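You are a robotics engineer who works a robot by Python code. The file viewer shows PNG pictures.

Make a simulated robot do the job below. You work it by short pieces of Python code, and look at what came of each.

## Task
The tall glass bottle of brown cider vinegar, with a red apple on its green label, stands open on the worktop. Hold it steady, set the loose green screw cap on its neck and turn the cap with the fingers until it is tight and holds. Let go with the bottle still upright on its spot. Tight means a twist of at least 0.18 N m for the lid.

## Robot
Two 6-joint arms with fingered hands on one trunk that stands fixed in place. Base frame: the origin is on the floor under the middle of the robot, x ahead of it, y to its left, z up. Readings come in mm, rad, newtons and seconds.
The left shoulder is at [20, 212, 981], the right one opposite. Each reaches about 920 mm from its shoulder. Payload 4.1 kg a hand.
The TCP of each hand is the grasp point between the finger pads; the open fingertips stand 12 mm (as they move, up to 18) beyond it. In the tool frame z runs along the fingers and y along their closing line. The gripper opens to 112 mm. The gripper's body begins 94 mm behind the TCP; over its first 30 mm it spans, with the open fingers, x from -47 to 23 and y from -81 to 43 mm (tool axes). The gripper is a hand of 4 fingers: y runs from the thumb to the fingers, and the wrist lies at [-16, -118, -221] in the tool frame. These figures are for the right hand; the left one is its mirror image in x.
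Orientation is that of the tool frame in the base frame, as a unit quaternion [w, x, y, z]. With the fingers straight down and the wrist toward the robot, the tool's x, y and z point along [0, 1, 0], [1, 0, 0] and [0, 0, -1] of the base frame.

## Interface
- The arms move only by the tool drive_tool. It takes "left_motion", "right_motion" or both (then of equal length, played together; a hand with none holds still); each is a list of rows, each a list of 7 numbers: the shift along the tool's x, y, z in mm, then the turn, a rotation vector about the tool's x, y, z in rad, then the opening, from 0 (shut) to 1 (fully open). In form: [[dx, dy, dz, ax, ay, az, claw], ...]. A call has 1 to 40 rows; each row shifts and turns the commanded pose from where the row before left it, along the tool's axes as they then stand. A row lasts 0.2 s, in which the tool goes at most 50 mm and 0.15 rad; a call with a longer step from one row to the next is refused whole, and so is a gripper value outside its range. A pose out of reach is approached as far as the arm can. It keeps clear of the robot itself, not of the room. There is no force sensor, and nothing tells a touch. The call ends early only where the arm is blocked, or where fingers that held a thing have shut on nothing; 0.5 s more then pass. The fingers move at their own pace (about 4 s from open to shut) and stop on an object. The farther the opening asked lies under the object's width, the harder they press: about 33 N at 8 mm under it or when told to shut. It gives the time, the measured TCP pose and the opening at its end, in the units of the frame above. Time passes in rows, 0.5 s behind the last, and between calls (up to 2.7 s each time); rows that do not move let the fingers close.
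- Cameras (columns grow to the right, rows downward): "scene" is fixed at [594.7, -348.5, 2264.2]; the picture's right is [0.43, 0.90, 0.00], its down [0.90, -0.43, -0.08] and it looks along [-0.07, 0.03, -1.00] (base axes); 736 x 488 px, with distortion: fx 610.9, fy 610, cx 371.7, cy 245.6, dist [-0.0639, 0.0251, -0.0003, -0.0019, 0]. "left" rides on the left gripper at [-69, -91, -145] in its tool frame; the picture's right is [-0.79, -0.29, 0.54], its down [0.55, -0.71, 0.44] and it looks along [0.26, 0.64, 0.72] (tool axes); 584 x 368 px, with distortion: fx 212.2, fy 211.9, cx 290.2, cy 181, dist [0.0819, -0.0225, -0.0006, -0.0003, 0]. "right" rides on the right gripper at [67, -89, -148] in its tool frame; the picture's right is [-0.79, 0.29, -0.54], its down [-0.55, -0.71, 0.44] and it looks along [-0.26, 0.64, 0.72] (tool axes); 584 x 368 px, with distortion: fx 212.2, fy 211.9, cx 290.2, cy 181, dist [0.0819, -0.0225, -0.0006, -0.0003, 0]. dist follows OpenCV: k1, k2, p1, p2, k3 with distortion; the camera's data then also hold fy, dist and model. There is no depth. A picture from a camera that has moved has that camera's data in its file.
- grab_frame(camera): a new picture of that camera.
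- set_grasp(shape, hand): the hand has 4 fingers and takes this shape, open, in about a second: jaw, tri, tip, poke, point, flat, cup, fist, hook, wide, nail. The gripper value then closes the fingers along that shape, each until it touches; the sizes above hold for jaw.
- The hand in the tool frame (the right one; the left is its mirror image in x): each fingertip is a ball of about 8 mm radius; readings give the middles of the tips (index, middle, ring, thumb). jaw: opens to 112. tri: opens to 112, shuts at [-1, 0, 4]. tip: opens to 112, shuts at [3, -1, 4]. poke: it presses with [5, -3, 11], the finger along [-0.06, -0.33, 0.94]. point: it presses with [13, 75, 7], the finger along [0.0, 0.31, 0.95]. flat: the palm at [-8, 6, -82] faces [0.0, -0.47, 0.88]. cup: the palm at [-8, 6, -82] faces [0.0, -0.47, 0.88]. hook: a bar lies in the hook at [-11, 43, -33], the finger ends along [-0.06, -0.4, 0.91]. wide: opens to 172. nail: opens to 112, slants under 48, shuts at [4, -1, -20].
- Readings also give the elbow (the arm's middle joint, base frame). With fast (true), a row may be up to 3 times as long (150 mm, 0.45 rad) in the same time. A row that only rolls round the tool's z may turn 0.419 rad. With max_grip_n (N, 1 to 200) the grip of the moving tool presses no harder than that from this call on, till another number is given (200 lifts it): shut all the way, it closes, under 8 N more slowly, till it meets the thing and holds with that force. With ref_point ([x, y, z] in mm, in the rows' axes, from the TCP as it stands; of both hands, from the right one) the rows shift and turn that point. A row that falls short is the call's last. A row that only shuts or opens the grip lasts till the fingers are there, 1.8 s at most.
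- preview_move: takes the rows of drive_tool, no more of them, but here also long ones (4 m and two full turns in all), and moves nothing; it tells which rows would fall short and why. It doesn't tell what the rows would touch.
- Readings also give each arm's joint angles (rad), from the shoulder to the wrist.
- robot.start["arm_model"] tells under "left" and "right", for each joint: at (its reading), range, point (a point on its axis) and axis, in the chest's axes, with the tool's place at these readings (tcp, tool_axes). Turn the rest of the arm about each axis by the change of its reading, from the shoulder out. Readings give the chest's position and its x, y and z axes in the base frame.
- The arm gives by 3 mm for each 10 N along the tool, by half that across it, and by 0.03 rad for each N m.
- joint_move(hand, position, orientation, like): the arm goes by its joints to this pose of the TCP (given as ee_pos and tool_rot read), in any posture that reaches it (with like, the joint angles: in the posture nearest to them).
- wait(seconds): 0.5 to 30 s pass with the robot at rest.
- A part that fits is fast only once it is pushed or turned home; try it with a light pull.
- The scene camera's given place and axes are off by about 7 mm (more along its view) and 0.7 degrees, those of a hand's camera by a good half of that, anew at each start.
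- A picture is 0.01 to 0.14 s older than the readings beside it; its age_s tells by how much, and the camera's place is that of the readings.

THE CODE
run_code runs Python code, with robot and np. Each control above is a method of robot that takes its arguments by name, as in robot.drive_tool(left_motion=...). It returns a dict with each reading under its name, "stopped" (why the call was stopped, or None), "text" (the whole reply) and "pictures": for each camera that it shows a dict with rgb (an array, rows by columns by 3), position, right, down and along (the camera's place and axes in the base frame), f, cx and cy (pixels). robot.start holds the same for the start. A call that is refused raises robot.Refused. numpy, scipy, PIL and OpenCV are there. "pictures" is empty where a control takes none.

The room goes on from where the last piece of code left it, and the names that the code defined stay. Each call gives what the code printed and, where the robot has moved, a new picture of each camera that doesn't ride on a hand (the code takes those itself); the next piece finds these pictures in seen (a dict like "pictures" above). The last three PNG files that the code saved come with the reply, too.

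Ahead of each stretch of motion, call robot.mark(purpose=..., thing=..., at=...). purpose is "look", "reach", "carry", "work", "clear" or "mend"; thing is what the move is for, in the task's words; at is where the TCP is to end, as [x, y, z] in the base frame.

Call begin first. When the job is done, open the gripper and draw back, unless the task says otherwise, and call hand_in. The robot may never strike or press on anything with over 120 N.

Request:
begin()

```text
The code runs in /workdir/runs/start0.
time_s: 0.0
left_ee_pos: [320.5, -9.6, 1233.0]
left_tool_rot: [0.0, 0.862, 0.507, 0.0]
left_gripper_width: 111.5
left_shape: jaw
left_fingertips: [[-11.8, 62.5, 4.3], [10.9, 64.4, 4.1], [33.4, 64.0, 0.5], [-0.4, -63.8, 2.4]]
left_joint angles: [-1.122, 0.105, 0.0, 1.609, -0.529, 1.216, 0.649]
left_elbow: [51.1, 275.1, 1348.9]
right_ee_pos: [345.6, -392.7, 1233.2]
right_tool_rot: [0.0, 0.862, 0.506, 0.0]
right_gripper_width: 111.4
right_shape: jaw
right_fingertips: [[11.8, 62.4, 3.9], [-11.3, 63.9, 4.3], [-34.1, 64.4, -0.6], [-0.2, -65.0, 1.4]]
right_joint angles: [-0.353, -0.239, 0.0, 1.658, -0.791, 1.367, 0.775]
right_elbow: [-26.7, -353.8, 1320.5]
chest position: [0.5, -1.7, 979.9]
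chest axes: [[1.0, 0.0, 0.0], [0.0, 1.0, 0.0], [0.0, 0.0, 1.0]]
at 0 s; pictures: scene
```

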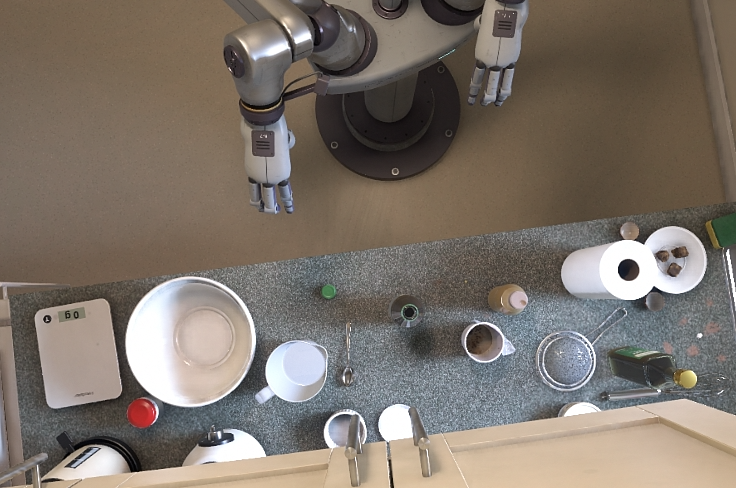

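```python
import numpy as np, cv2, json
from PIL import Image
print(robot.start.keys())
for k,v in robot.start.items():
    if k not in('pictures','text'): print(k,v)
P={}
for c in ['scene','left','right']:
    r=robot.grab_frame(camera=c)
    p=r['pictures'][c]; P[c]=p
    print(c,{k:v for k,v in p.items() if k!='rgb'})
Image.fromarray(P['scene']['rgb']).crop((250,220,590,460)).resize((1360,960),Image.BICUBIC).save('s.png')
Image.fromarray(P['left']['rgb']).resize((1168,736),Image.BICUBIC).save('l.png')
Image.fromarray(P['right']['rgb']).resize((1168,736),Image.BICUBIC).save('r.png')
```

```text
dict_keys(['stopped', 'text', 'time_s', 'left_ee_pos', 'left_tool_rot', 'left_gripper_width', 'left_shape', 'left_fingertips', 'left_joint angles', 'left_elbow', 'right_ee_pos', 'right_tool_rot', 'right_gripper_width', 'right_shape', 'right_fingertips', 'right_joint angles', 'right_elbow', 'chest position', 'chest axes', 'pictures', 'arm_model'])
stopped None
time_s 0.0
left_ee_pos [320.5, -9.6, 1233.0]
left_tool_rot [0.0, 0.862, 0.507, 0.0]
left_gripper_width 111.5
left_shape jaw
left_fingertips [[-11.8, 62.5, 4.3], [10.9, 64.4, 4.1], [33.4, 64.0, 0.5], [-0.4, -63.8, 2.4]]
left_joint angles [-1.122, 0.105, 0.0, 1.609, -0.529, 1.216, 0.649]
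left_elbow [51.1, 275.1, 1348.9]
right_ee_pos [345.6, -392.7, 1233.2]
right_tool_rot [0.0, 0.862, 0.506, 0.0]
right_gripper_width 111.4
right_shape jaw
right_fingertips [[11.8, 62.4, 3.9], [-11.3, 63.9, 4.3], [-34.1, 64.4, -0.6], [-0.2, -65.0, 1.4]]
right_joint angles [-0.353, -0.239, 0.0, 1.658, -0.791, 1.367, 0.775]
right_elbow [-26.7, -353.8, 1320.5]
chest position [0.5, -1.7, 979.9]
chest axes [[1.0, 0.0, 0.0], [0.0, 1.0, 0.0], [0.0, 0.0, 1.0]]
arm_model {'left': {'at': [-1.12277, 0.1042, 0.0, 1.60937, -0.52953, 1.21597, 0.64909], 'range': [[-2.25147, 2.25147], [-1.46608, 2.05949], [0.0, 0.0], [0.03491, 2.56563], [-2.86234, 2.86234], [-2.00713, 2.00713], [-3.00197, 3.00197]], 'point': [[20.0, 156.6, -151.4], [20.0, 211.9, 0.0], [25.0, 240.2, 107.9], [52.4, 274.2, 367.3], [93.2, 202.5, 418.2], [225.7, 62.0, 473.9], [262.5, 41.5, 418.0]], 'axis': [[0.0, 0.3429, 0.9394], [0.9014, 0.4069, -0.1485], [0.0, 0.0, 0.0], [0.9014, 0.4069, -0.1485], [-0.4287, 0.8869, -0.1723], [0.809, 0.4617, 0.3637], [-0.526, 0.2926, 0.7986]], 'slides': [False, False, False, False, False, False, False], 'tcp': [321.0, -9.9, 252.5], 'tool_axes': [[0.486, 0.874, -0.0001], [0.874, -0.486, 0.0001], [0.0001, -0.0001, -1.0]]}, 'right': {'at': [-0.35238, -0.23859, 0.0, 1.65719, -0.79098, 1.36694, 0.7751], 'range': [[-2.25147, 2.25147], [-1.46608, 2.05949], [0.0, 0.0], [0.03491, 2.56563], [-2.86234, 2.86234], [-2.00713, 2.00713], [-3.00197, 3.00197]], 'point': [[20.0, -156.6, -151.4], [20.0, -211.9, 0.0], [-4.8, -257.7, 98.8], [-29.4, -356.0, 341.6], [48.8, -345.9, 398.0], [234.7, -350.7, 473.9], [271.6, -371.2, 418.0]], 'axis': [[0.0, 0.3429, -0.9394], [-0.3452, 0.8816, 0.3218], [0.0, 0.0, 0.0], [-0.3452, 0.8816, 0.3218], [0.9277, 0.2685, 0.2594], [-0.1415, 0.8959, -0.4212], [0.5261, -0.2923, -0.7986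]], 'slides': [False, False, False, False, False, False, False], 'tcp': [346.1, -393.7, 252.5], 'tool_axes': [[0.4857, 0.8741, 0.0], [0.8741, -0.4857, 0.0], [0.0, 0.0, -1.0]]}}
scene {'position': array([ 594.7, -348.5, 2264.2]), 'right': array([0.4311, 0.9023, 0.    ]), 'down': array([ 0.8995, -0.4297, -0.0784]), 'along': array([-0.0707,  0.0338, -0.9969]), 'f': 610.9, 'cx': 371.7, 'cy': 245.6, 'fy': 610.0, 'dist': array([-0.0639,  0.0251, -0.0003, -0.0019,  0.    ]), 'model': 'radial', 'age_s': 0.045}
left {'position': array([ 207.5,  -28. , 1377.4]), 'right': array([-0.6348, -0.5524, -0.5402]), 'down': array([-0.3524,  0.8291, -0.4339]), 'along': array([ 0.6876, -0.0851, -0.721 ]), 'f': 212.2, 'cx': 290.2, 'cy': 181.0, 'fy': 211.9, 'dist': array([ 0.0819, -0.0225, -0.0006, -0.0003,  0.    ]), 'model': 'radial', 'age_s': 0.042}
right {'position': array([ 299.6, -292.8, 1381.2]), 'right': array([-0.1342, -0.8324,  0.5377]), 'down': array([-0.889 , -0.1386, -0.4365]), 'along': array([ 0.4378, -0.5365, -0.7215]), 'f': 212.2, 'cx': 290.2, 'cy': 181.0, 'fy': 211.9, 'dist': array([ 0.0819, -0.0225, -0.0006, -0.0003,  0.    ]), 'model': 'radial', 'age_s': 0.044}
at 0 s; pictures: s.png, l.png, r.png
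```

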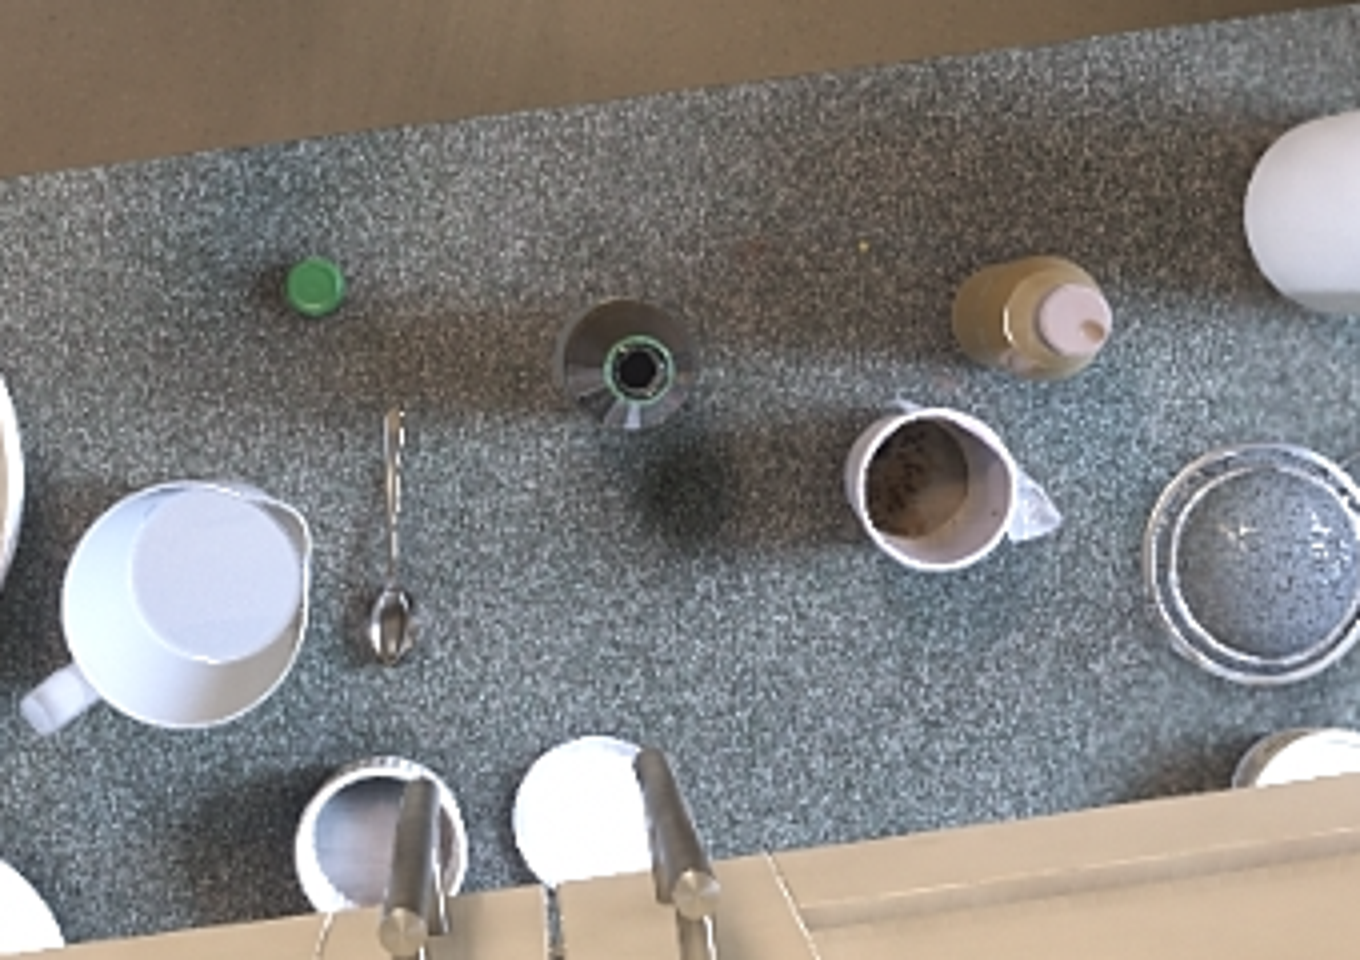

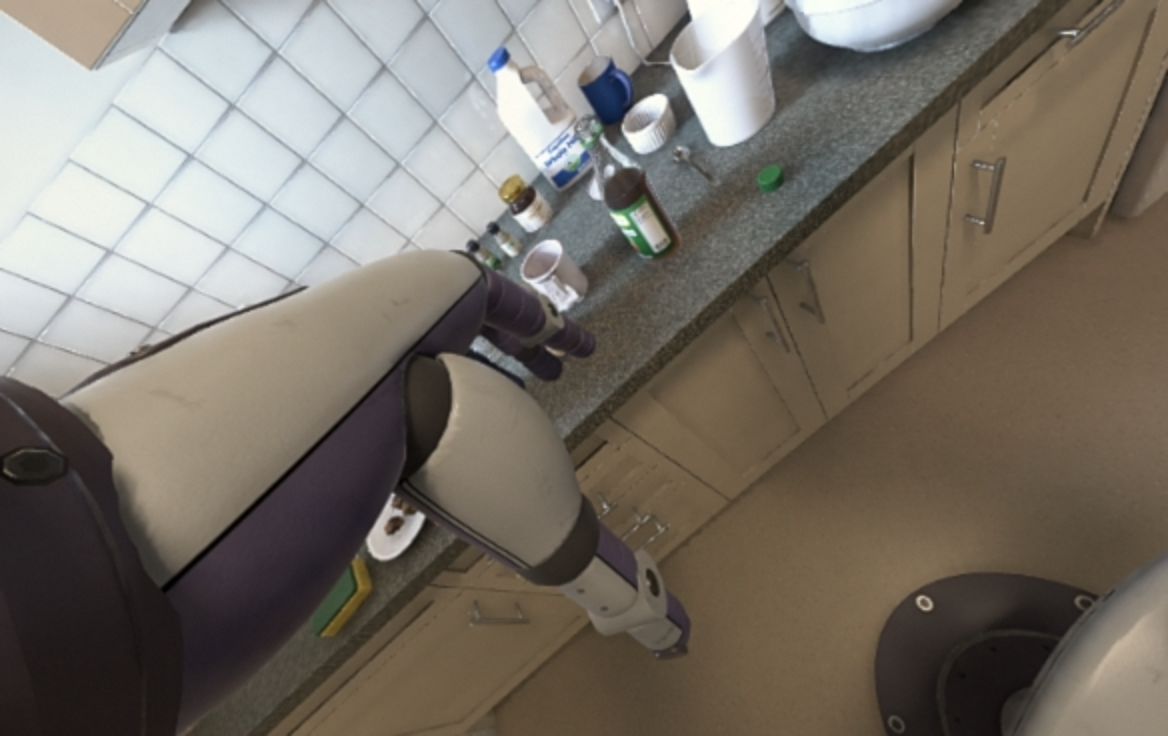

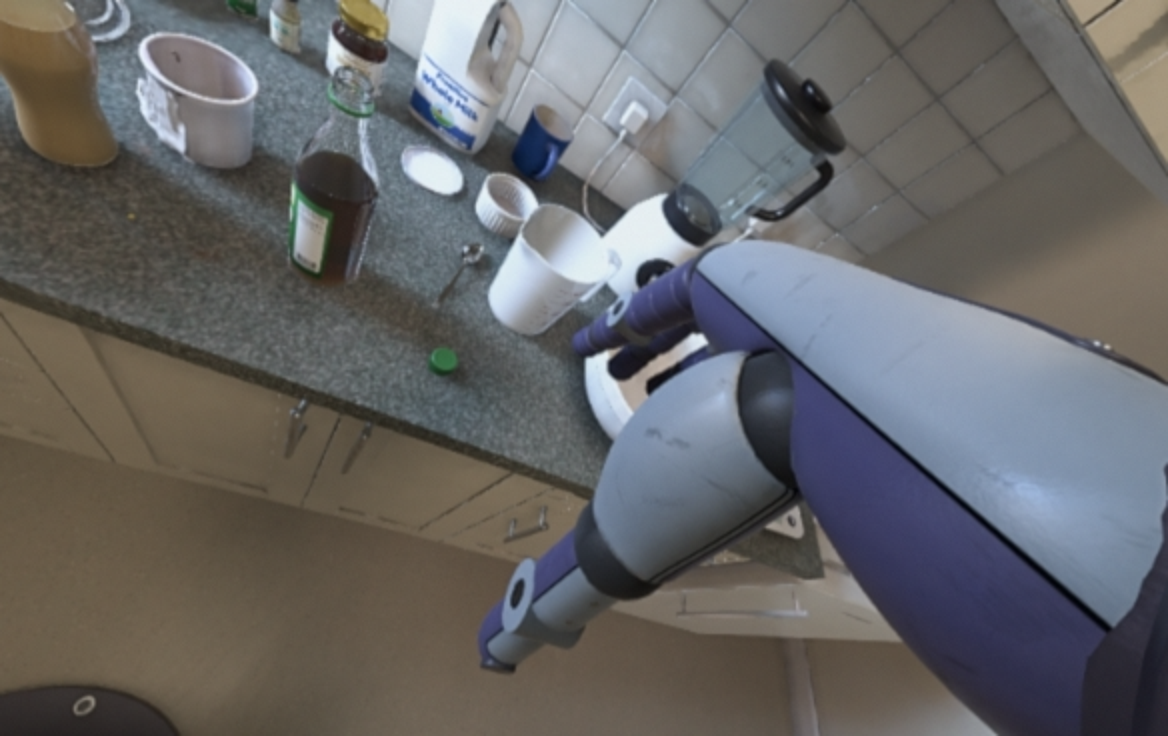

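```python
from scipy.spatial.transform import Rotation as Rot, Slerp
from scipy.optimize import least_squares
np.set_printoptions(precision=3,suppress=True)
def K(p): return np.array([[p['f'],0,p['cx']],[0,p['fy'],p['cy']],[0,0,1.]])
def RC(p): return np.array([p['right'],p['down'],p['along']]).T
def ray(p,uv):
    n=cv2.undistortPointsIter(np.array([[uv]],float),K(p),np.array(p['dist']),None,None,(cv2.TERM_CRITERIA_COUNT|cv2.TERM_CRITERIA_EPS,100,1e-9))[0,0]
    d=RC(p)@np.array([n[0],n[1],1]); return np.array(p['position']),d/np.linalg.norm(d)
def proj(p,X):
    X=np.atleast_2d(X).astype(float)
    c=(X-p['position'])@RC(p)
    return cv2.projectPoints(c,np.zeros(3),np.zeros(3),K(p),np.array(p['dist']))[0][:,0]
def tri(rs):
    A=np.zeros((3,3));b=np.zeros(3)
    for o,d in rs:
        M=np.eye(3)-np.outer(d,d);A+=M;b+=M@o
    x=np.linalg.solve(A,b)
    return x,[round(float(np.linalg.norm(np.cross(x-o,d))),1) for o,d in rs]
def atz(p,uv,z):
    o,d=ray(p,uv); return o+d*(z-o[2])/d[2]
def crop(p,box,s=8,pts=None,lines=None,grid=10):
    x0,y0,x1,y1=box
    im=np.array(Image.fromarray(p['rgb']).crop(box).resize(((x1-x0)*s,(y1-y0)*s),Image.BICUBIC))
    T=lambda u:((np.array(u)-[x0,y0]+0.5)*s-0.5)
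    if grid:
        for x in range((x0//grid+1)*grid,x1,grid):
            X=int(T([x,0])[0]);cv2.line(im,(X,0),(X,8),(255,255,0),1);cv2.putText(im,str(x),(X-12,20),0,0.4,(255,255,0),1)
        for y in range((y0//grid+1)*grid,y1,grid):
            Y=int(T([0,y])[1]);cv2.line(im,(0,Y),(8,Y),(255,255,0),1);cv2.putText(im,str(y),(10,Y+4),0,0.4,(255,255,0),1)
    if pts is not None:
        for u in pts: cv2.circle(im,tuple(int(v) for v in np.round(T(u))),2,(255,0,0),-1)
    if lines is not None:
        for L in lines: cv2.polylines(im,[np.round(T(L)*16).astype(np.int32)],False,(255,0,255),1,cv2.LINE_AA,4)
    return im
def save(n,*ims):
    H=max(i.shape[0] for i in ims)
    Image.fromarray(np.hstack([np.pad(i,((0,H-i.shape[0]),(0,4),(0,0))) for i in ims])).save(n)
save('a.png',crop(P['scene'],(310,270,440,340),10))
save('b.png',crop(P['left'],(275,45,405,140),10))
save('c.png',crop(P['right'],(130,20,245,200),7))
```

```text
at 0 s; pictures: a.png, b.png, c.png
```

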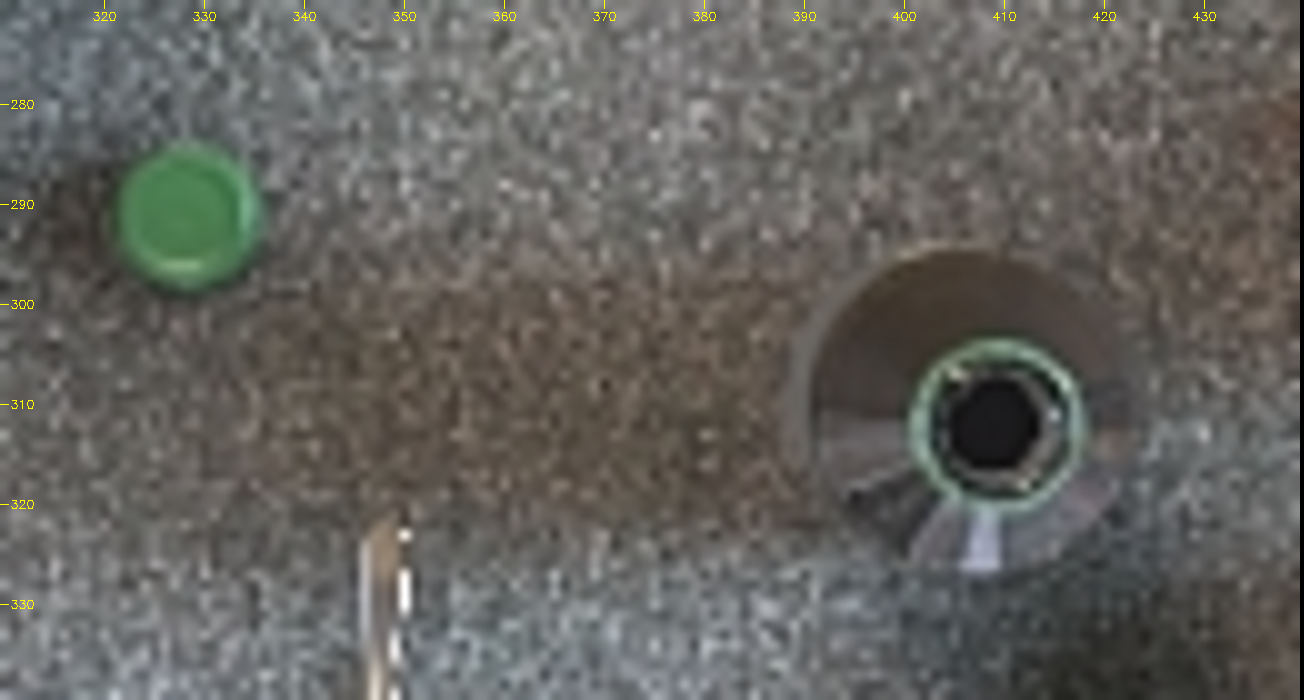

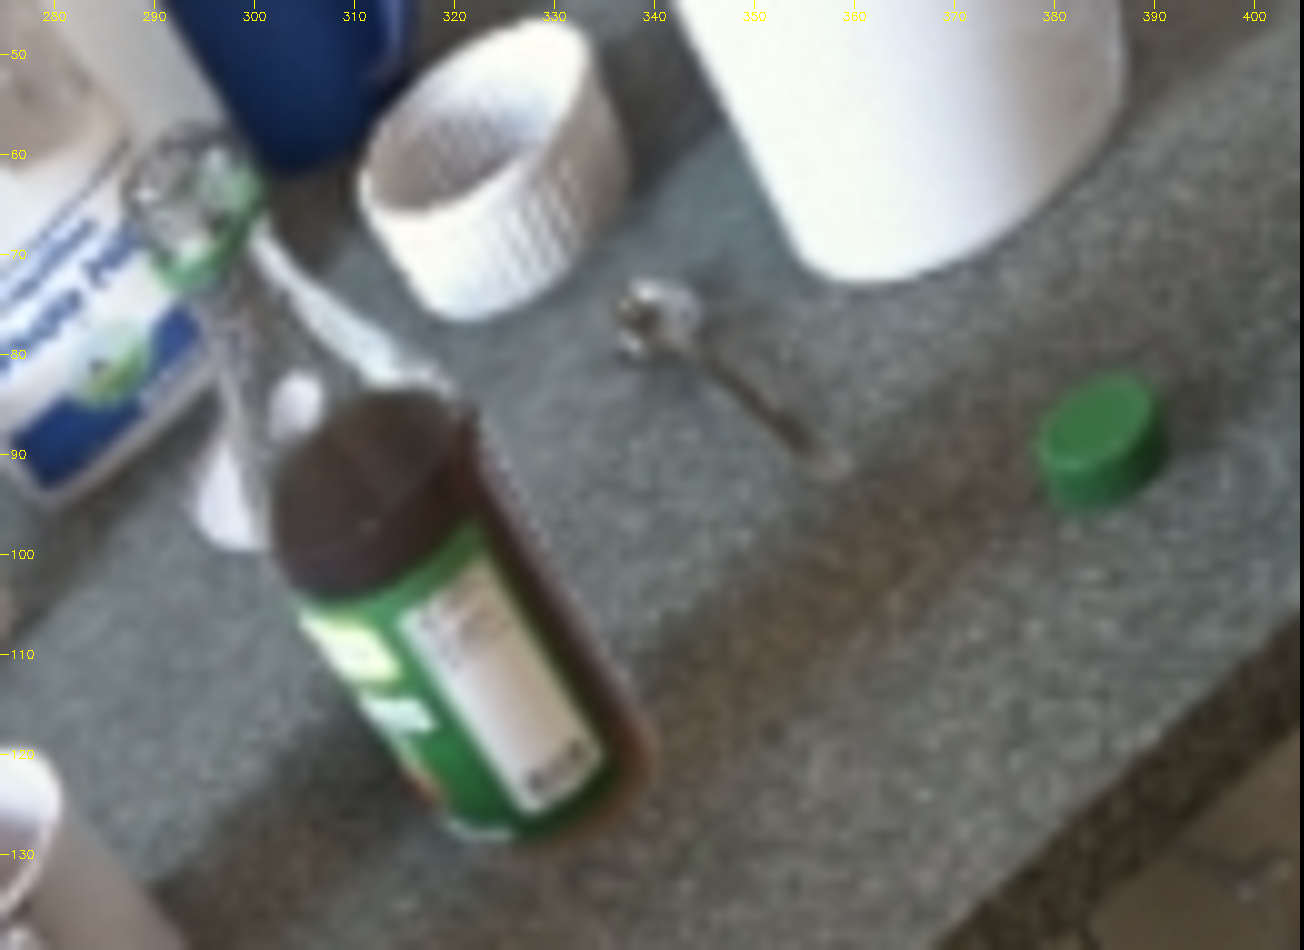

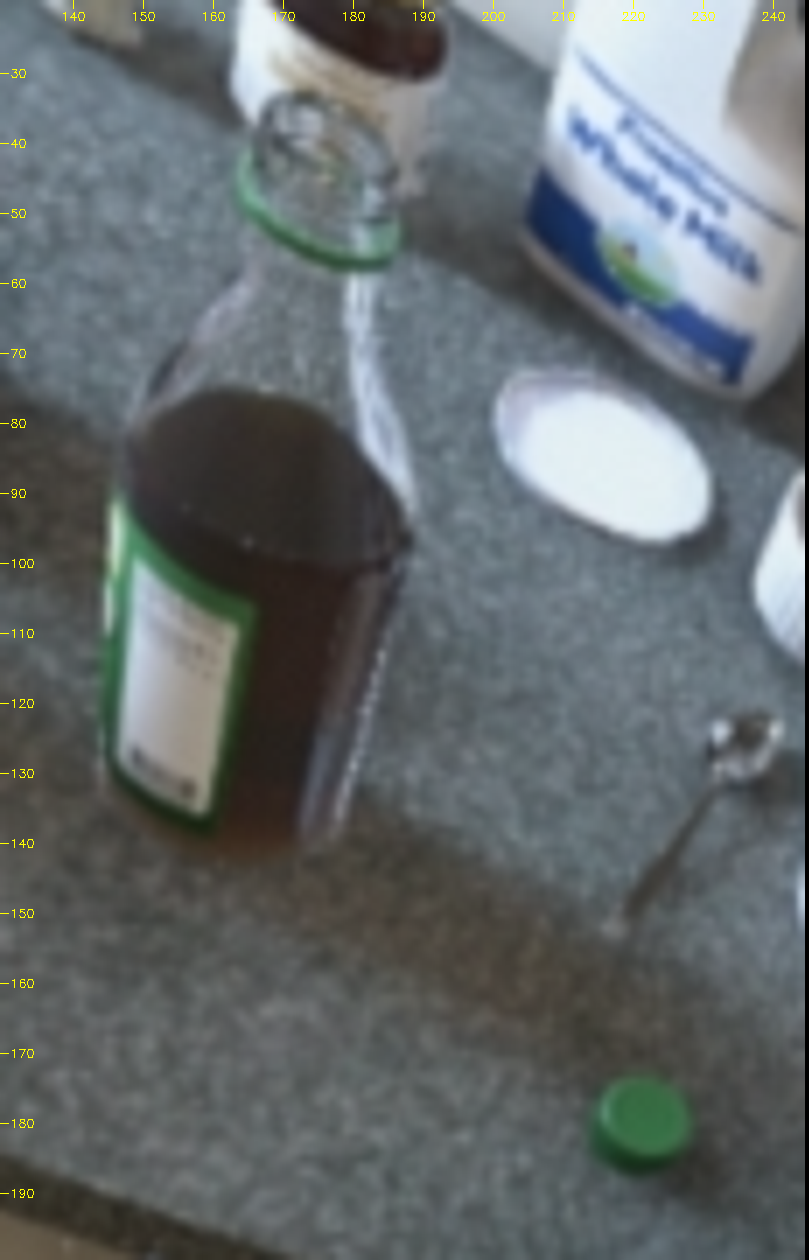

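```python
S,L,R=P['scene'],P['left'],P['right']
obs={'captop':[(328.2,291.2),(384.5,86.9),(221.4,178.6)],
'ring':[(409.2,312.1),(295.3,66.7),(175.0,49.3)],
'mouth':[(409.8,312.4),(292.9,62.3),(176.0,40.3)],
'spoon':[(347.8,376.3),(340.3,76.5),(236,126)]}
for k,o in obs.items():
    rs=[ray(p,u) for p,u in zip((S,L,R),o)]
    print(k,tri(rs),'SL',tri(rs[:2]),'SR',tri(rs[::2]),'LR',tri(rs[1:]))
```

```text
captop (array([ 548.452, -432.299,  921.949]), [0.6, 5.0, 4.5]) SL (array([ 547.152, -434.14 ,  918.564]), [2.4, 2.4]) SR (array([ 549.733, -430.645,  927.078]), [1.4, 1.4]) LR (array([ 546.324, -430.678,  924.875]), [4.7, 4.7])
ring (array([ 654.792, -301.615, 1121.101]), [1.8, 6.6, 5.2]) SL (array([ 654.482, -302.915, 1115.953]), [3.4, 3.4]) SR (array([ 655.819, -300.289, 1126.484]), [0.3, 0.3]) LR (array([ 649.777, -300.939, 1123.902]), [5.7, 5.7])
mouth (array([ 654.889, -301.473, 1134.269]), [2.0, 8.1, 6.7]) SL (array([ 654.548, -303.068, 1127.664]), [3.9, 3.9]) SR (array([ 656.007, -299.986, 1141.188]), [0.4, 0.4]) LR (array([ 648.946, -300.578, 1137.438]), [7.2, 7.2])
spoon (array([ 734.255, -475.423,  912.43 ]), [2.3, 5.9, 4.2]) SL (array([ 733.777, -476.802,  908.263]), [3.6, 3.6]) SR (array([ 735.098, -473.388,  917.54 ]), [0.2, 0.2]) LR (array([ 730.407, -474.338,  915.513]), [4.9, 4.9])
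at 0 s; pictures: none, as the robot has not moved
```

```python
AM=robot.start['arm_model']; CH=np.array(robot.start['chest position'])
def fk(h,q,full=False):
    m=AM[h]; Rm=np.eye(3); t=np.zeros(3); pts=[]
    for i in range(7):
        a=np.array(m['axis'][i]);p=np.array(m['point'][i])
        pts.append(Rm@p+t+CH)
        if i==2: continue
        r=Rot.from_rotvec(a/np.linalg.norm(a)*(q[i]-m['at'][i])).as_matrix()
        t=t+Rm@(p-r@p); Rm=Rm@r
    pos=Rm@np.array(m['tcp'])+t+CH; Rt=Rm@np.array(m['tool_axes']).T
    return (pos,Rt,np.array(pts)) if full else (pos,Rt)
IDX=[0,1,3,4,5,6]
def ik(h,pos,Rt,q0):
    rg=np.array(AM[h]['range'])[IDX]
    def f(x):
        q=np.zeros(7);q[IDX]=x;p,r=fk(h,q)
        return np.r_[p-pos,300*Rot.from_matrix(Rt.T@r).as_rotvec()]
    s=least_squares(f,np.clip(np.array(q0)[IDX],rg[:,0]+1e-4,rg[:,1]-1e-4),bounds=(rg[:,0],rg[:,1]))
    q=np.zeros(7);q[IDX]=s.x
    return q,np.linalg.norm(s.fun)
def Rdown(psi):
    a=np.radians(psi); y=np.array([np.cos(a),np.sin(a),0]); z=np.array([0,0,-1.]); return np.array([np.cross(y,z),y,z]).T
def Rside(th,pitch=0):
    a=np.radians(th);b=np.radians(pitch); z=np.array([np.cos(a)*np.cos(b),np.sin(a)*np.cos(b),-np.sin(b)]); y=np.array([-np.sin(a),np.cos(a),0]); return np.array([np.cross(y,z),y,z]).T
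def q2R(q): return Rot.from_quat([q[1],q[2],q[3],q[0]]).as_matrix()
def R2q(Rm):
    q=Rot.from_matrix(Rm).as_quat(); return [q[3],q[0],q[1],q[2]]
qR0=np.array(robot.start['right_joint angles']);qL0=np.array(robot.start['left_joint angles'])
for sg in (1,-1):
    q=qR0
    for psi in range(-10,sg*100,sg*10):
        q,e=ik('right',np.array([655,-301,1132.]),Rdown(psi),q); print(psi,q,round(e,1))
print('cap')
for psi in range(-60,70,15):
    q,e=ik('right',np.array([548,-432,918.]),Rdown(psi),qR0); print(psi,q,round(e,1))
print('left')
for th in range(-80,-19,10):
  for pit in (0,15):
    q,e=ik('left',np.array([655,-301,995.]),Rside(th,pit),qL0); print(th,pit,q,round(e,1),fk('left',q,True)[2][[3,5]].round().tolist())
```

```text
-10 [-0.199  0.603  0.     0.884 -0.568  1.109  0.37 ] 0.0
0 [-0.169  0.622  0.     0.792 -0.422  1.134  0.114] 0.0
10 [-0.138  0.674  0.     0.631 -0.275  1.227 -0.141] 0.0
20 [-0.105  0.822  0.     0.257 -0.141  1.466 -0.381] 1.5
30 [-0.077  0.824  0.     0.234 -0.035  1.511 -0.555] 12.3
40 [-0.052  0.827  0.     0.213  0.058  1.564 -0.718] 24.8
50 [-0.032  0.833  0.     0.196  0.138  1.625 -0.871] 38.4
60 [-0.017  0.84   0.     0.182  0.202  1.69  -1.018] 53.0
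70 [-0.007  0.847  0.     0.172  0.251  1.758 -1.159] 68.0
80 [-0.004  0.855  0.     0.166  0.284  1.828 -1.298] 83.2
90 [-0.007  0.863  0.     0.163  0.301  1.898 -1.437] 98.1
-10 [-0.199  0.603  0.     0.884 -0.568  1.109  0.37 ] 0.0
-20 [-0.225  0.609  0.     0.922 -0.695  1.138  0.606] 0.0
-30 [-0.249  0.637  0.     0.909 -0.794  1.211  0.809] 0.0
-40 [-0.27   0.69   0.     0.841 -0.865  1.318  0.973] 0.0
-50 [-0.287  0.778  0.     0.693 -0.915  1.459  1.085] 0.0
-60 [-0.298  0.929  0.     0.399 -0.965  1.639  1.118] 3.8
-70 [-0.306  0.948  0.     0.402 -1.009  1.708  1.279] 15.1
-80 [-0.311  0.965  0.     0.404 -1.037  1.78   1.434] 27.9
-90 [-0.313  0.979  0.     0.404 -1.048  1.852  1.585] 41.9
cap
-60 [ 0.112  0.437  0.     1.92  -1.39   0.829  1.92 ] 0.0
-45 [ 0.181  0.384  0.     1.983 -1.508  0.628  1.764] 0.0
-30 [ 0.253  0.35   0.     2.003 -1.559  0.421  1.547] 0.0
-15 [ 0.292  0.341  0.     1.976 -1.354  0.243  1.105] 0.0
0 [ 0.254  0.374  0.     1.776 -0.396  0.299 -0.035] 0.0
15 [ 0.3    0.425  0.     1.553  0.099  0.53  -0.742] 0.0
30 [ 0.344  0.49   0.     1.372  0.265  0.779 -1.109] 0.0
45 [ 0.369  0.573  0.     1.183  0.321  1.034 -1.351] 0.0
60 [ 0.376  0.676  0.     0.97   0.329  1.298 -1.537] 0.0
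left
-80 0 [-0.661  1.216  0.     1.303 -0.086 -0.715  1.362] 0.0 [[306.0, 34.0, 1145.0], [500.0, -103.0, 979.0]]
-80 15 [-0.692  1.139  0.     1.216  0.127 -0.355  1.028] 0.0 [[293.0, 41.0, 1172.0], [501.0, -107.0, 1036.0]]
-70 0 [-0.733  1.224  0.     1.266  0.27  -0.747  1.108] 0.0 [[290.0, 14.0, 1150.0], [468.0, -133.0, 978.0]]
-70 15 [-0.74   1.145  0.     1.139  0.694 -0.405  0.544] 0.0 [[282.0, 27.0, 1175.0], [469.0, -136.0, 1036.0]]
-60 0 [-0.795  1.254  0.     1.181  0.586 -0.809  0.876] 0.0 [[276.0, -7.0, 1146.0], [442.0, -168.0, 978.0]]
-60 15 [-0.786  1.173  0.     1.07   1.029 -0.55   0.283] 0.0 [[273.0, 11.0, 1171.0], [444.0, -171.0, 1036.0]]
-50 0 [-0.846  1.307  0.     1.05   0.853 -0.899  0.666] 0.0 [[265.0, -28.0, 1133.0], [422.0, -207.0, 978.0]]
-50 15 [-0.833  1.228  0.     0.963  1.245 -0.723  0.13 ] 0.0 [[265.0, -11.0, 1157.0], [424.0, -210.0, 1036.0]]
-40 0 [-0.888  1.389  0.     0.859  1.073 -1.01   0.467] 0.0 [[255.0, -51.0, 1109.0], [409.0, -249.0, 978.0]]
-40 15 [-0.875  1.315  0.     0.787  1.411 -0.903 -0.002] 0.0 [[257.0, -36.0, 1132.0], [412.0, -251.0, 1036.0]]
-30 0 [-0.921  1.52   0.     0.558  1.251 -1.132  0.243] 0.0 [[247.0, -75.0, 1066.0], [404.0, -293.0, 978.0]]
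-30 15 [-0.915  1.84   0.     0.035 -1.554  1.127  2.896] 16.9 [[233.0, -96.0, 949.0], [416.0, -313.0, 1040.0]]
-20 0 [-0.94   1.747  0.     0.035  1.393 -1.231 -0.08 ] 10.6 [[233.0, -97.0, 985.0], [401.0, -324.0, 979.0]]
-20 15 [-0.937  1.803  0.     0.139 -1.582  1.271  3.002] 8.2 [[230.0, -99.0, 964.0], [406.0, -328.0, 1037.0]]
at 0 s; pictures: none, as the robot has not moved
```

```python
for n,uv,z in [('squeezy base',(498,299),908),('squeezy top',(518,300),1100),('pot rim',(484,342),1010),('jug rim',(297,371),1040),('bowl',(191,342),1010),('spoon end',(348,322),908),('edge1',(250,264.5),908),('edge2',(590,220.5),908),('towel',(628,269),1140),('towel base',(588,272),908)]:
    print(n,atz(S,uv,z).round())
def circ(c,r,z,n=60):
    a=np.linspace(0,2*np.pi,n); return np.c_[c[0]+r*np.cos(a),c[1]+r*np.sin(a),np.full(n,z)]
def rows_from(p0,R0,poses,claws):
    rows=[];p,Rm=np.array(p0,float),R0
    for (p1,R1),c in zip(poses,claws):
        rows.append([*map(float,Rm.T@(p1-p)),*map(float,Rot.from_matrix(Rm.T@R1).as_rotvec()),float(c)]);p,Rm=p1,R1
    return rows
def ease(n):
    t=np.arange(1,n+1)/n; return 0.5*t+0.5*(3*t*t-2*t**3)
B=np.array([655,-301.5]);C=np.array([548.5,-432.])
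RL=Rside(-52); preL=np.r_[B,995]-100*RL[:,2]
qL1,e=ik('left',preL,RL,[-0.846,1.307,0,1.05,0.853,-0.899,0.666]);print(preL,qL1,e)
st=robot.start
cmd={'left':(np.array(st['left_ee_pos']),q2R(st['left_tool_rot'])),'right':(np.array(st['right_ee_pos']),q2R(st['right_tool_rot']))}
N=18
posesL=[fk('left',qL0+(qL1-qL0)*s) for s in ease(N)]
posesL=[(p,Rot.from_matrix(r).as_matrix()) for p,r in posesL]
for p,r in posesL: print(p.round(),(p+r@[34,81,12]).round(),(p+r@[0,-73,12]).round())
preR=np.r_[C,985.];RR=Rdown(14)
sl=Slerp([0,1],Rot.from_matrix([cmd['right'][1],RR]))
p0=cmd['right'][0];pm=np.r_[C-[15,-3],1180]
posesR=[((1-s)**2*p0+2*s*(1-s)*pm+s*s*preR,sl(min(s,1)).as_matrix()) for s in ease(N)]
q=qR0
for p,r in posesR:
    q,e=ik('right',p,r,q);print(p.round(),q,round(e,1))
rl=rows_from(*cmd['left'],posesL,[1]*N);rr=rows_from(*cmd['right'],posesR,np.linspace(1,0.55,N))
print(np.abs(np.array(rl)).max(0),np.linalg.norm(np.array(rl)[:,3:6],axis=1).max())
print(robot.preview_move(left_motion=rl,right_motion=rr)['text'])
```

```text
squeezy base [ 727. -101.  908.]
squeezy top [ 727. -102. 1100.]
pot rim [ 783. -184. 1010.]
jug rim [ 670. -548. 1040.]
bowl [ 525. -725. 1010.]
spoon end [ 629. -423.  908.]
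edge1 [ 420. -565.  908.]
edge2 [660. 167. 908.]
towel [ 761.  102. 1140.]
towel base [761. 109. 908.]
[ 593.434 -222.699  995.   ] [-0.842  1.085  0.     1.629  0.664 -1.135  0.973] 2.4756664065054775e-12
[ 325.  -38. 1224.] [ 412.  -50. 1211.] [ 262.   -2. 1212.]
[ 329.  -71. 1215.] [ 415.  -85. 1201.] [ 266.  -34. 1202.]
[ 333. -107. 1205.] [ 418. -124. 1190.] [ 270.  -71. 1191.]
[ 338. -146. 1195.] [ 423. -165. 1178.] [ 275. -111. 1179.]
[ 345. -185. 1185.] [ 429. -206. 1166.] [ 281. -152. 1168.]
[ 355. -222. 1176.] [ 438. -244. 1156.] [ 289. -193. 1158.]
[ 368. -256. 1167.] [ 451. -278. 1145.] [ 301. -231. 1149.]
[ 386. -285. 1157.] [ 469. -304. 1134.] [ 317. -266. 1140.]
[ 409. -307. 1146.] [ 492. -323. 1122.] [ 337. -295. 1131.]
[ 435. -321. 1134.] [ 519. -333. 1108.] [ 363. -318. 1120.]
[ 464. -327. 1119.] [ 548. -333. 1091.] [ 391. -332. 1108.]
[ 493. -324. 1102.] [ 576. -323. 1072.] [ 421. -339. 1093.]
[ 520. -314. 1082.] [ 603. -306. 1051.] [ 450. -338. 1077.]
[ 544. -299. 1062.] [ 625. -283. 1029.] [ 477. -331. 1058.]
[ 563. -280. 1042.] [ 642. -257. 1009.] [ 501. -319. 1040.]
[ 578. -259. 1024.] [ 654. -230.  990.] [ 519. -305. 1023.]
[ 587. -240. 1008.] [ 661. -204.  974.] [ 533. -290. 1008.]
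[ 593. -223.  995.] [ 665. -182.  961.] [ 543. -277.  995.]
[ 358. -395. 1230.] [-0.328 -0.216  0.     1.643 -0.775  1.334  0.744] 0.0
[ 372. -398. 1225.] [-0.284 -0.186  0.     1.622 -0.748  1.286  0.689] 0.0
[ 388. -401. 1218.] [-0.237 -0.151  0.     1.598 -0.715  1.234  0.627] 0.0
[ 406. -404. 1210.] [-0.191 -0.113  0.     1.573 -0.677  1.181  0.557] 0.0
[ 424. -408. 1201.] [-0.145 -0.072  0.     1.546 -0.635  1.128  0.482] 0.0
[ 442. -411. 1189.] [-0.101 -0.03   0.     1.521 -0.589  1.077  0.402] 0.0
[ 459. -415. 1176.] [-0.059  0.013  0.     1.497 -0.54   1.028  0.317] 0.0
[ 475. -418. 1161.] [-0.02   0.055  0.     1.477 -0.487  0.982  0.229] 0.0
[ 490. -421. 1145.] [ 0.017  0.095  0.     1.46  -0.433  0.938  0.138] 0.0
[ 504. -423. 1127.] [ 0.052  0.134  0.     1.448 -0.377  0.897  0.045] 0.0
[ 515. -425. 1108.] [ 0.085  0.172  0.     1.44  -0.32   0.858 -0.049] 0.0
[ 524. -427. 1088.] [ 0.115  0.206  0.     1.436 -0.263  0.823 -0.143] 0.0
[ 532. -429. 1068.] [ 0.144  0.239  0.     1.435 -0.208  0.791 -0.235] 0.0
[ 538. -430. 1049.] [ 0.17   0.269  0.     1.437 -0.154  0.762 -0.325] 0.0
[ 542. -431. 1030.] [ 0.193  0.297  0.     1.44  -0.104  0.737 -0.41 ] 0.0
[ 545. -431. 1013.] [ 0.214  0.321  0.     1.445 -0.058  0.716 -0.488] 0.0
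[ 547. -432.  997.] [ 0.232  0.342  0.     1.449 -0.018  0.699 -0.556] 0.0
[ 548. -432.  985.] [ 0.246  0.359  0.     1.453  0.015  0.686 -0.612] 0.0
[27.318 27.739 22.548  0.115  0.128  0.062  1.   ] 0.1526892924681515
every row is in reach
left fingertips at the last pose, as now bent (base frame): [[646.0, -187.0, 1007.0], [647.0, -186.0, 984.0], [644.0, -183.0, 961.0], [545.0, -264.0, 995.0]]
right fingertips at the last pose, as now bent (base frame): [[607.0, -406.0, 981.0], [614.0, -428.0, 981.0], [619.0, -450.0, 985.0], [487.0, -448.0, 983.0]]
at 0 s; pictures: scene
```

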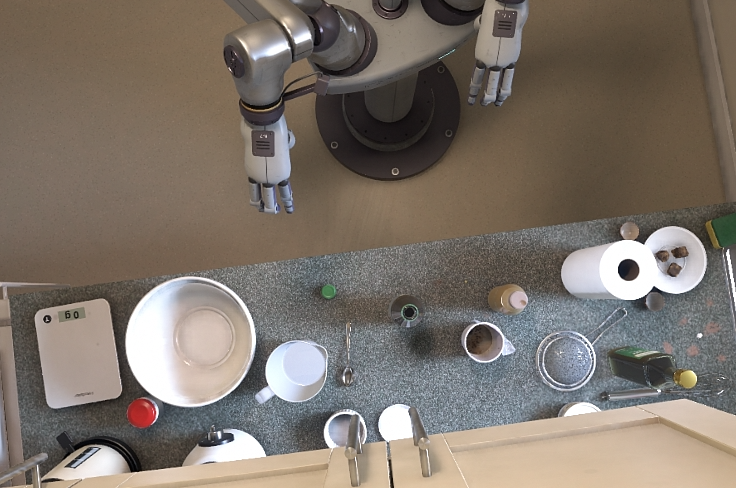

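```python
N=20
def ortho(r): return Rot.from_matrix(r).as_matrix()
p0=cmd['left'][0]; pm=preL-110*RL[:,2]+[0,0,30]
posesL=[];q=qL0.copy()
HP=np.array([[34,81,12],[-20,81,12],[34,55,12],[0,-73,12],[0,-55,12],[-69,-91,-145],[16,-118,-221]])
for s in ease(N):
    pt=(1-s)**2*p0+2*s*(1-s)*pm+s*s*preL
    sw=1-(1-s)**1.25
    q[4:]=qL0[4:]+(qL1-qL0)[4:]*sw
    def f(x):
        qq=q.copy();qq[[0,1,3]]=x;return fk('left',qq)[0]-pt
    q[[0,1,3]]=least_squares(f,q[[0,1,3]]).x
    p,r,J=fk('left',q,True);r=ortho(r);posesL.append((p,r))
    H=p+HP@r.T
    print(p.round(),q,'bottle',np.linalg.norm(H[:,:2]-B,axis=1).min().round(),'squeezy',np.linalg.norm(H[:,:2]-[727,-101],axis=1).min().round(),'minz',H[:,2].min().round(),J[5].round())
posesL[-1]=(preL,RL)
p0=cmd['right'][0];pm=np.r_[C-[15,-3],1180]
posesR=[((1-s)**2*p0+2*s*(1-s)*pm+s*s*preR,sl(min(s,1)).as_matrix()) for s in ease(N)]
rl=rows_from(*cmd['left'],posesL,[1]*N);rr=rows_from(*cmd['right'],posesR,np.linspace(1,0.55,N))
print(np.linalg.norm(np.array(rl)[:,:3],axis=1).max(),np.linalg.norm(np.array(rl)[:,3:6],axis=1).max())
HPR=HP*[-1,1,1]
print([int(min(np.linalg.norm(a-b) for a in pl+HP@Rl.T for b in pr+HPR@Rr.T)) for (pl,Rl),(pr,Rr) in zip(posesL,posesR)])
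pv=robot.preview_move(left_motion=rl,right_motion=rr);print(pv['text'],pv.keys())
```

```text
[ 332.  -17. 1221.] [-1.071  0.101  0.     1.64  -0.486  1.132  0.661] bottle 347.0 squeezy 317.0 minz 1207.0 [ 242.   69. 1440.]
[ 346.  -26. 1207.] [-1.011  0.108  0.     1.673 -0.434  1.029  0.675] bottle 330.0 squeezy 302.0 minz 1190.0 [ 262.   75. 1422.]
[ 362.  -36. 1191.] [-0.945  0.121  0.     1.711 -0.374  0.911  0.691] bottle 311.0 squeezy 285.0 minz 1171.0 [ 283.   82. 1399.]
[ 380.  -47. 1174.] [-0.879  0.141  0.     1.754 -0.307  0.778  0.709] bottle 291.0 squeezy 266.0 minz 1151.0 [ 304.   88. 1372.]
[ 398.  -59. 1156.] [-0.818  0.169  0.     1.799 -0.234  0.635  0.729] bottle 270.0 squeezy 247.0 minz 1129.0 [ 323.   93. 1341.]
[ 417.  -72. 1138.] [-0.765  0.205  0.     1.845 -0.158  0.484  0.75 ] bottle 249.0 squeezy 228.0 minz 1108.0 [ 339.   96. 1308.]
[ 436.  -85. 1119.] [-0.723  0.25   0.     1.888 -0.078  0.328  0.771] bottle 229.0 squeezy 209.0 minz 1086.0 [ 352.   95. 1273.]
[ 455.  -99. 1102.] [-0.695  0.303  0.     1.925  0.002  0.169  0.793] bottle 210.0 squeezy 191.0 minz 1066.0 [ 360.   90. 1238.]
[ 474. -113. 1085.] [-0.681  0.364  0.     1.955  0.083  0.01   0.815] bottle 194.0 squeezy 174.0 minz 1047.0 [ 366.   80. 1205.]
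[ 491. -126. 1070.] [-0.679  0.431  0.     1.974  0.162 -0.146  0.837] bottle 179.0 squeezy 158.0 minz 1029.0 [ 368.   67. 1174.]
[ 508. -139. 1055.] [-0.688  0.502  0.     1.981  0.239 -0.298  0.857] bottle 167.0 squeezy 143.0 minz 1014.0 [ 368.   50. 1145.]
[ 523. -152. 1043.] [-0.705  0.577  0.     1.975  0.313 -0.443  0.877] bottle 157.0 squeezy 130.0 minz 1001.0 [ 367.   30. 1118.]
[ 537. -164. 1032.] [-0.727  0.654  0.     1.955  0.381 -0.578  0.896] bottle 149.0 squeezy 120.0 minz 990.0 [ 365.    9. 1094.]
[ 549. -175. 1022.] [-0.75   0.732  0.     1.924  0.445 -0.703  0.913] bottle 142.0 squeezy 113.0 minz 982.0 [ 363.  -14. 1071.]
[ 560. -186. 1015.] [-0.773  0.807  0.     1.882  0.501 -0.814  0.929] bottle 137.0 squeezy 107.0 minz 975.0 [ 361.  -36. 1050.]
[ 570. -195. 1008.] [-0.794  0.879  0.     1.832  0.551 -0.912  0.942] bottle 131.0 squeezy 104.0 minz 970.0 [ 360.  -58. 1031.]
[ 578. -204. 1003.] [-0.812  0.945  0.     1.777  0.592 -0.994  0.953] bottle 122.0 squeezy 102.0 minz 966.0 [ 360.  -78. 1013.]
[ 584. -211. 1000.] [-0.826  1.003  0.     1.722  0.626 -1.059  0.962] bottle 115.0 squeezy 102.0 minz 964.0 [361. -96. 999.]
[ 589. -218.  997.] [-0.836  1.051  0.     1.67   0.65  -1.107  0.969] bottle 109.0 squeezy 102.0 minz 962.0 [ 362. -111.  987.]
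[ 593. -223.  995.] [-0.842  1.085  0.     1.629  0.664 -1.135  0.973] bottle 104.0 squeezy 102.0 minz 961.0 [ 364. -121.  978.]
29.58554852009464 0.14024573969134171
[279, 281, 284, 288, 293, 298, 297, 289, 282, 275, 263, 250, 236, 222, 209, 191, 175, 161, 149, 141]
every row is in reach
left fingertips at the last pose, as now bent (base frame): [[646.0, -187.0, 1007.0], [647.0, -187.0, 984.0], [644.0, -184.0, 961.0], [545.0, -264.0, 995.0]]
right fingertips at the last pose, as now bent (base frame): [[607.0, -405.0, 981.0], [614.0, -428.0, 981.0], [620.0, -450.0, 985.0], [487.0, -448.0, 983.0]] dict_keys(['stopped', 'text', 'every row is in reach', 'left fingertips at the last pose, as now bent (base frame)', 'right fingertips at the last pose, as now bent (base frame)', 'pictures'])
at 0 s; pictures: scene
```

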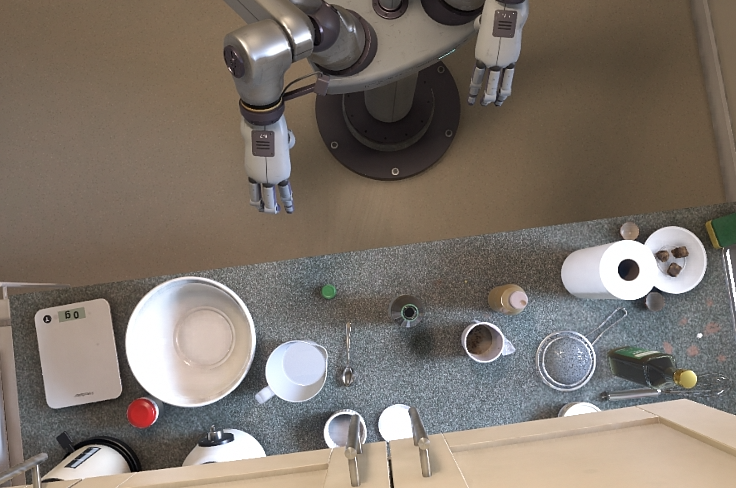

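```python
V=[]  # views
last=dict(robot.start)
def snap(tag,cams=('left','right')):
    out={}
    for c in cams:
        r=robot.grab_frame(camera=c);p=r['pictures'][c];p['cam']=c;p['tag']=tag
        if c!='scene':
            p['tp']=np.array(last[c+'_ee_pos']);p['tR']=q2R(last[c+'_tool_rot']);p['tips']=np.array(last[c+'_fingertips'])
        V.append(p);out[c]=p
    return out
def show(r):
    print('t',r.get('time_s'),'stopped',r['stopped'])
    for h in('left','right'):
        if h+'_ee_pos' in r:
            Rm=q2R(r[h+'_tool_rot'])
            print(h,r[h+'_ee_pos'],'err',(np.array(r[h+'_ee_pos'])-cmd[h][0]).round(1),'roterr(base)',Rot.from_matrix(Rm@cmd[h][1].T).as_rotvec().round(4),'w',r[h+'_gripper_width'],'tips',r[h+'_fingertips'],'q',r[h+'_joint angles'])
def go(left=None,right=None,cl=None,cr=None,**kw):
    a={}
    for h,ps,c in(('left',left,cl),('right',right,cr)):
        if ps is not None:
            c=[c]*len(ps) if np.isscalar(c) else c
            a[h+'_motion']=rows_from(*cmd[h],ps,c)
    r=robot.drive_tool(**a,**kw)
    for h,ps in(('left',left),('right',right)):
        if ps is not None: cmd[h]=(np.array(ps[-1][0],float),ps[-1][1])
    last.update(r);show(r)
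    if r['stopped']: print(r['text'])
    return r
v0=snap('start',('left','right','scene'))
robot.mark(purpose='reach',thing='green screw cap',at=[548.5,-432,925])
r=robot.set_grasp(shape='tri',hand='right');last.update(r);show(r)
robot.mark(purpose='reach',thing='cider vinegar bottle (left hand) and green screw cap (right hand)',at=[655,-301.5,995])
cr=np.linspace(1,0.55,N)
r=go(posesL[:13],posesR[:13],1,cr[:13])
v1=snap('mid')
save('l.png',crop(v1['left'],(0,0,584,368),2,grid=50));save('r.png',crop(v1['right'],(0,0,584,368),2,grid=50))
```

```text
t 0.9 stopped None
left [320.5, -9.6, 1233.0] err [0. 0. 0.] roterr(base) [0. 0. 0.] w 111.5 tips [[-11.8, 62.5, 4.3], [10.9, 64.4, 4.1], [33.4, 64.0, 0.5], [-0.4, -63.8, 2.4]] q [-1.122, 0.105, 0.0, 1.609, -0.529, 1.216, 0.649]
right [345.5, -392.7, 1233.2] err [-0.1  0.   0. ] roterr(base) [0. 0. 0.] w 111.9 tips [[11.8, 62.4, 3.9], [-11.3, 63.9, 4.3], [-26.5, -18.1, -37.0], [-0.2, -65.0, 1.4]] q [-0.353, -0.239, 0.0, 1.658, -0.791, 1.367, 0.775]
t 4.0 stopped None
left [537.9, -163.1, 1030.3] err [ 1.   0.9 -1.4] roterr(base) [ 0.001  0.001 -0.005] w 111.6 tips [[-11.8, 62.5, 4.3], [10.9, 64.4, 4.1], [33.4, 64.0, 0.5], [-0.4, -63.8, 2.4]] q [-0.726, 0.658, 0.0, 1.953, 0.377, -0.576, 0.895]
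right [522.0, -426.7, 1093.8] err [ 0.2  0.1 -0.2] roterr(base) [-0.003 -0.     0.001] w 79.4 tips [[9.5, 47.8, 4.5], [-10.9, 46.0, 4.0], [-27.0, -21.7, -46.1], [0.6, -48.1, 2.3]] q [0.108, 0.201, 0.0, 1.431, -0.283, 0.834, -0.117]
at 4 s; pictures: scene, l.png, r.png
```

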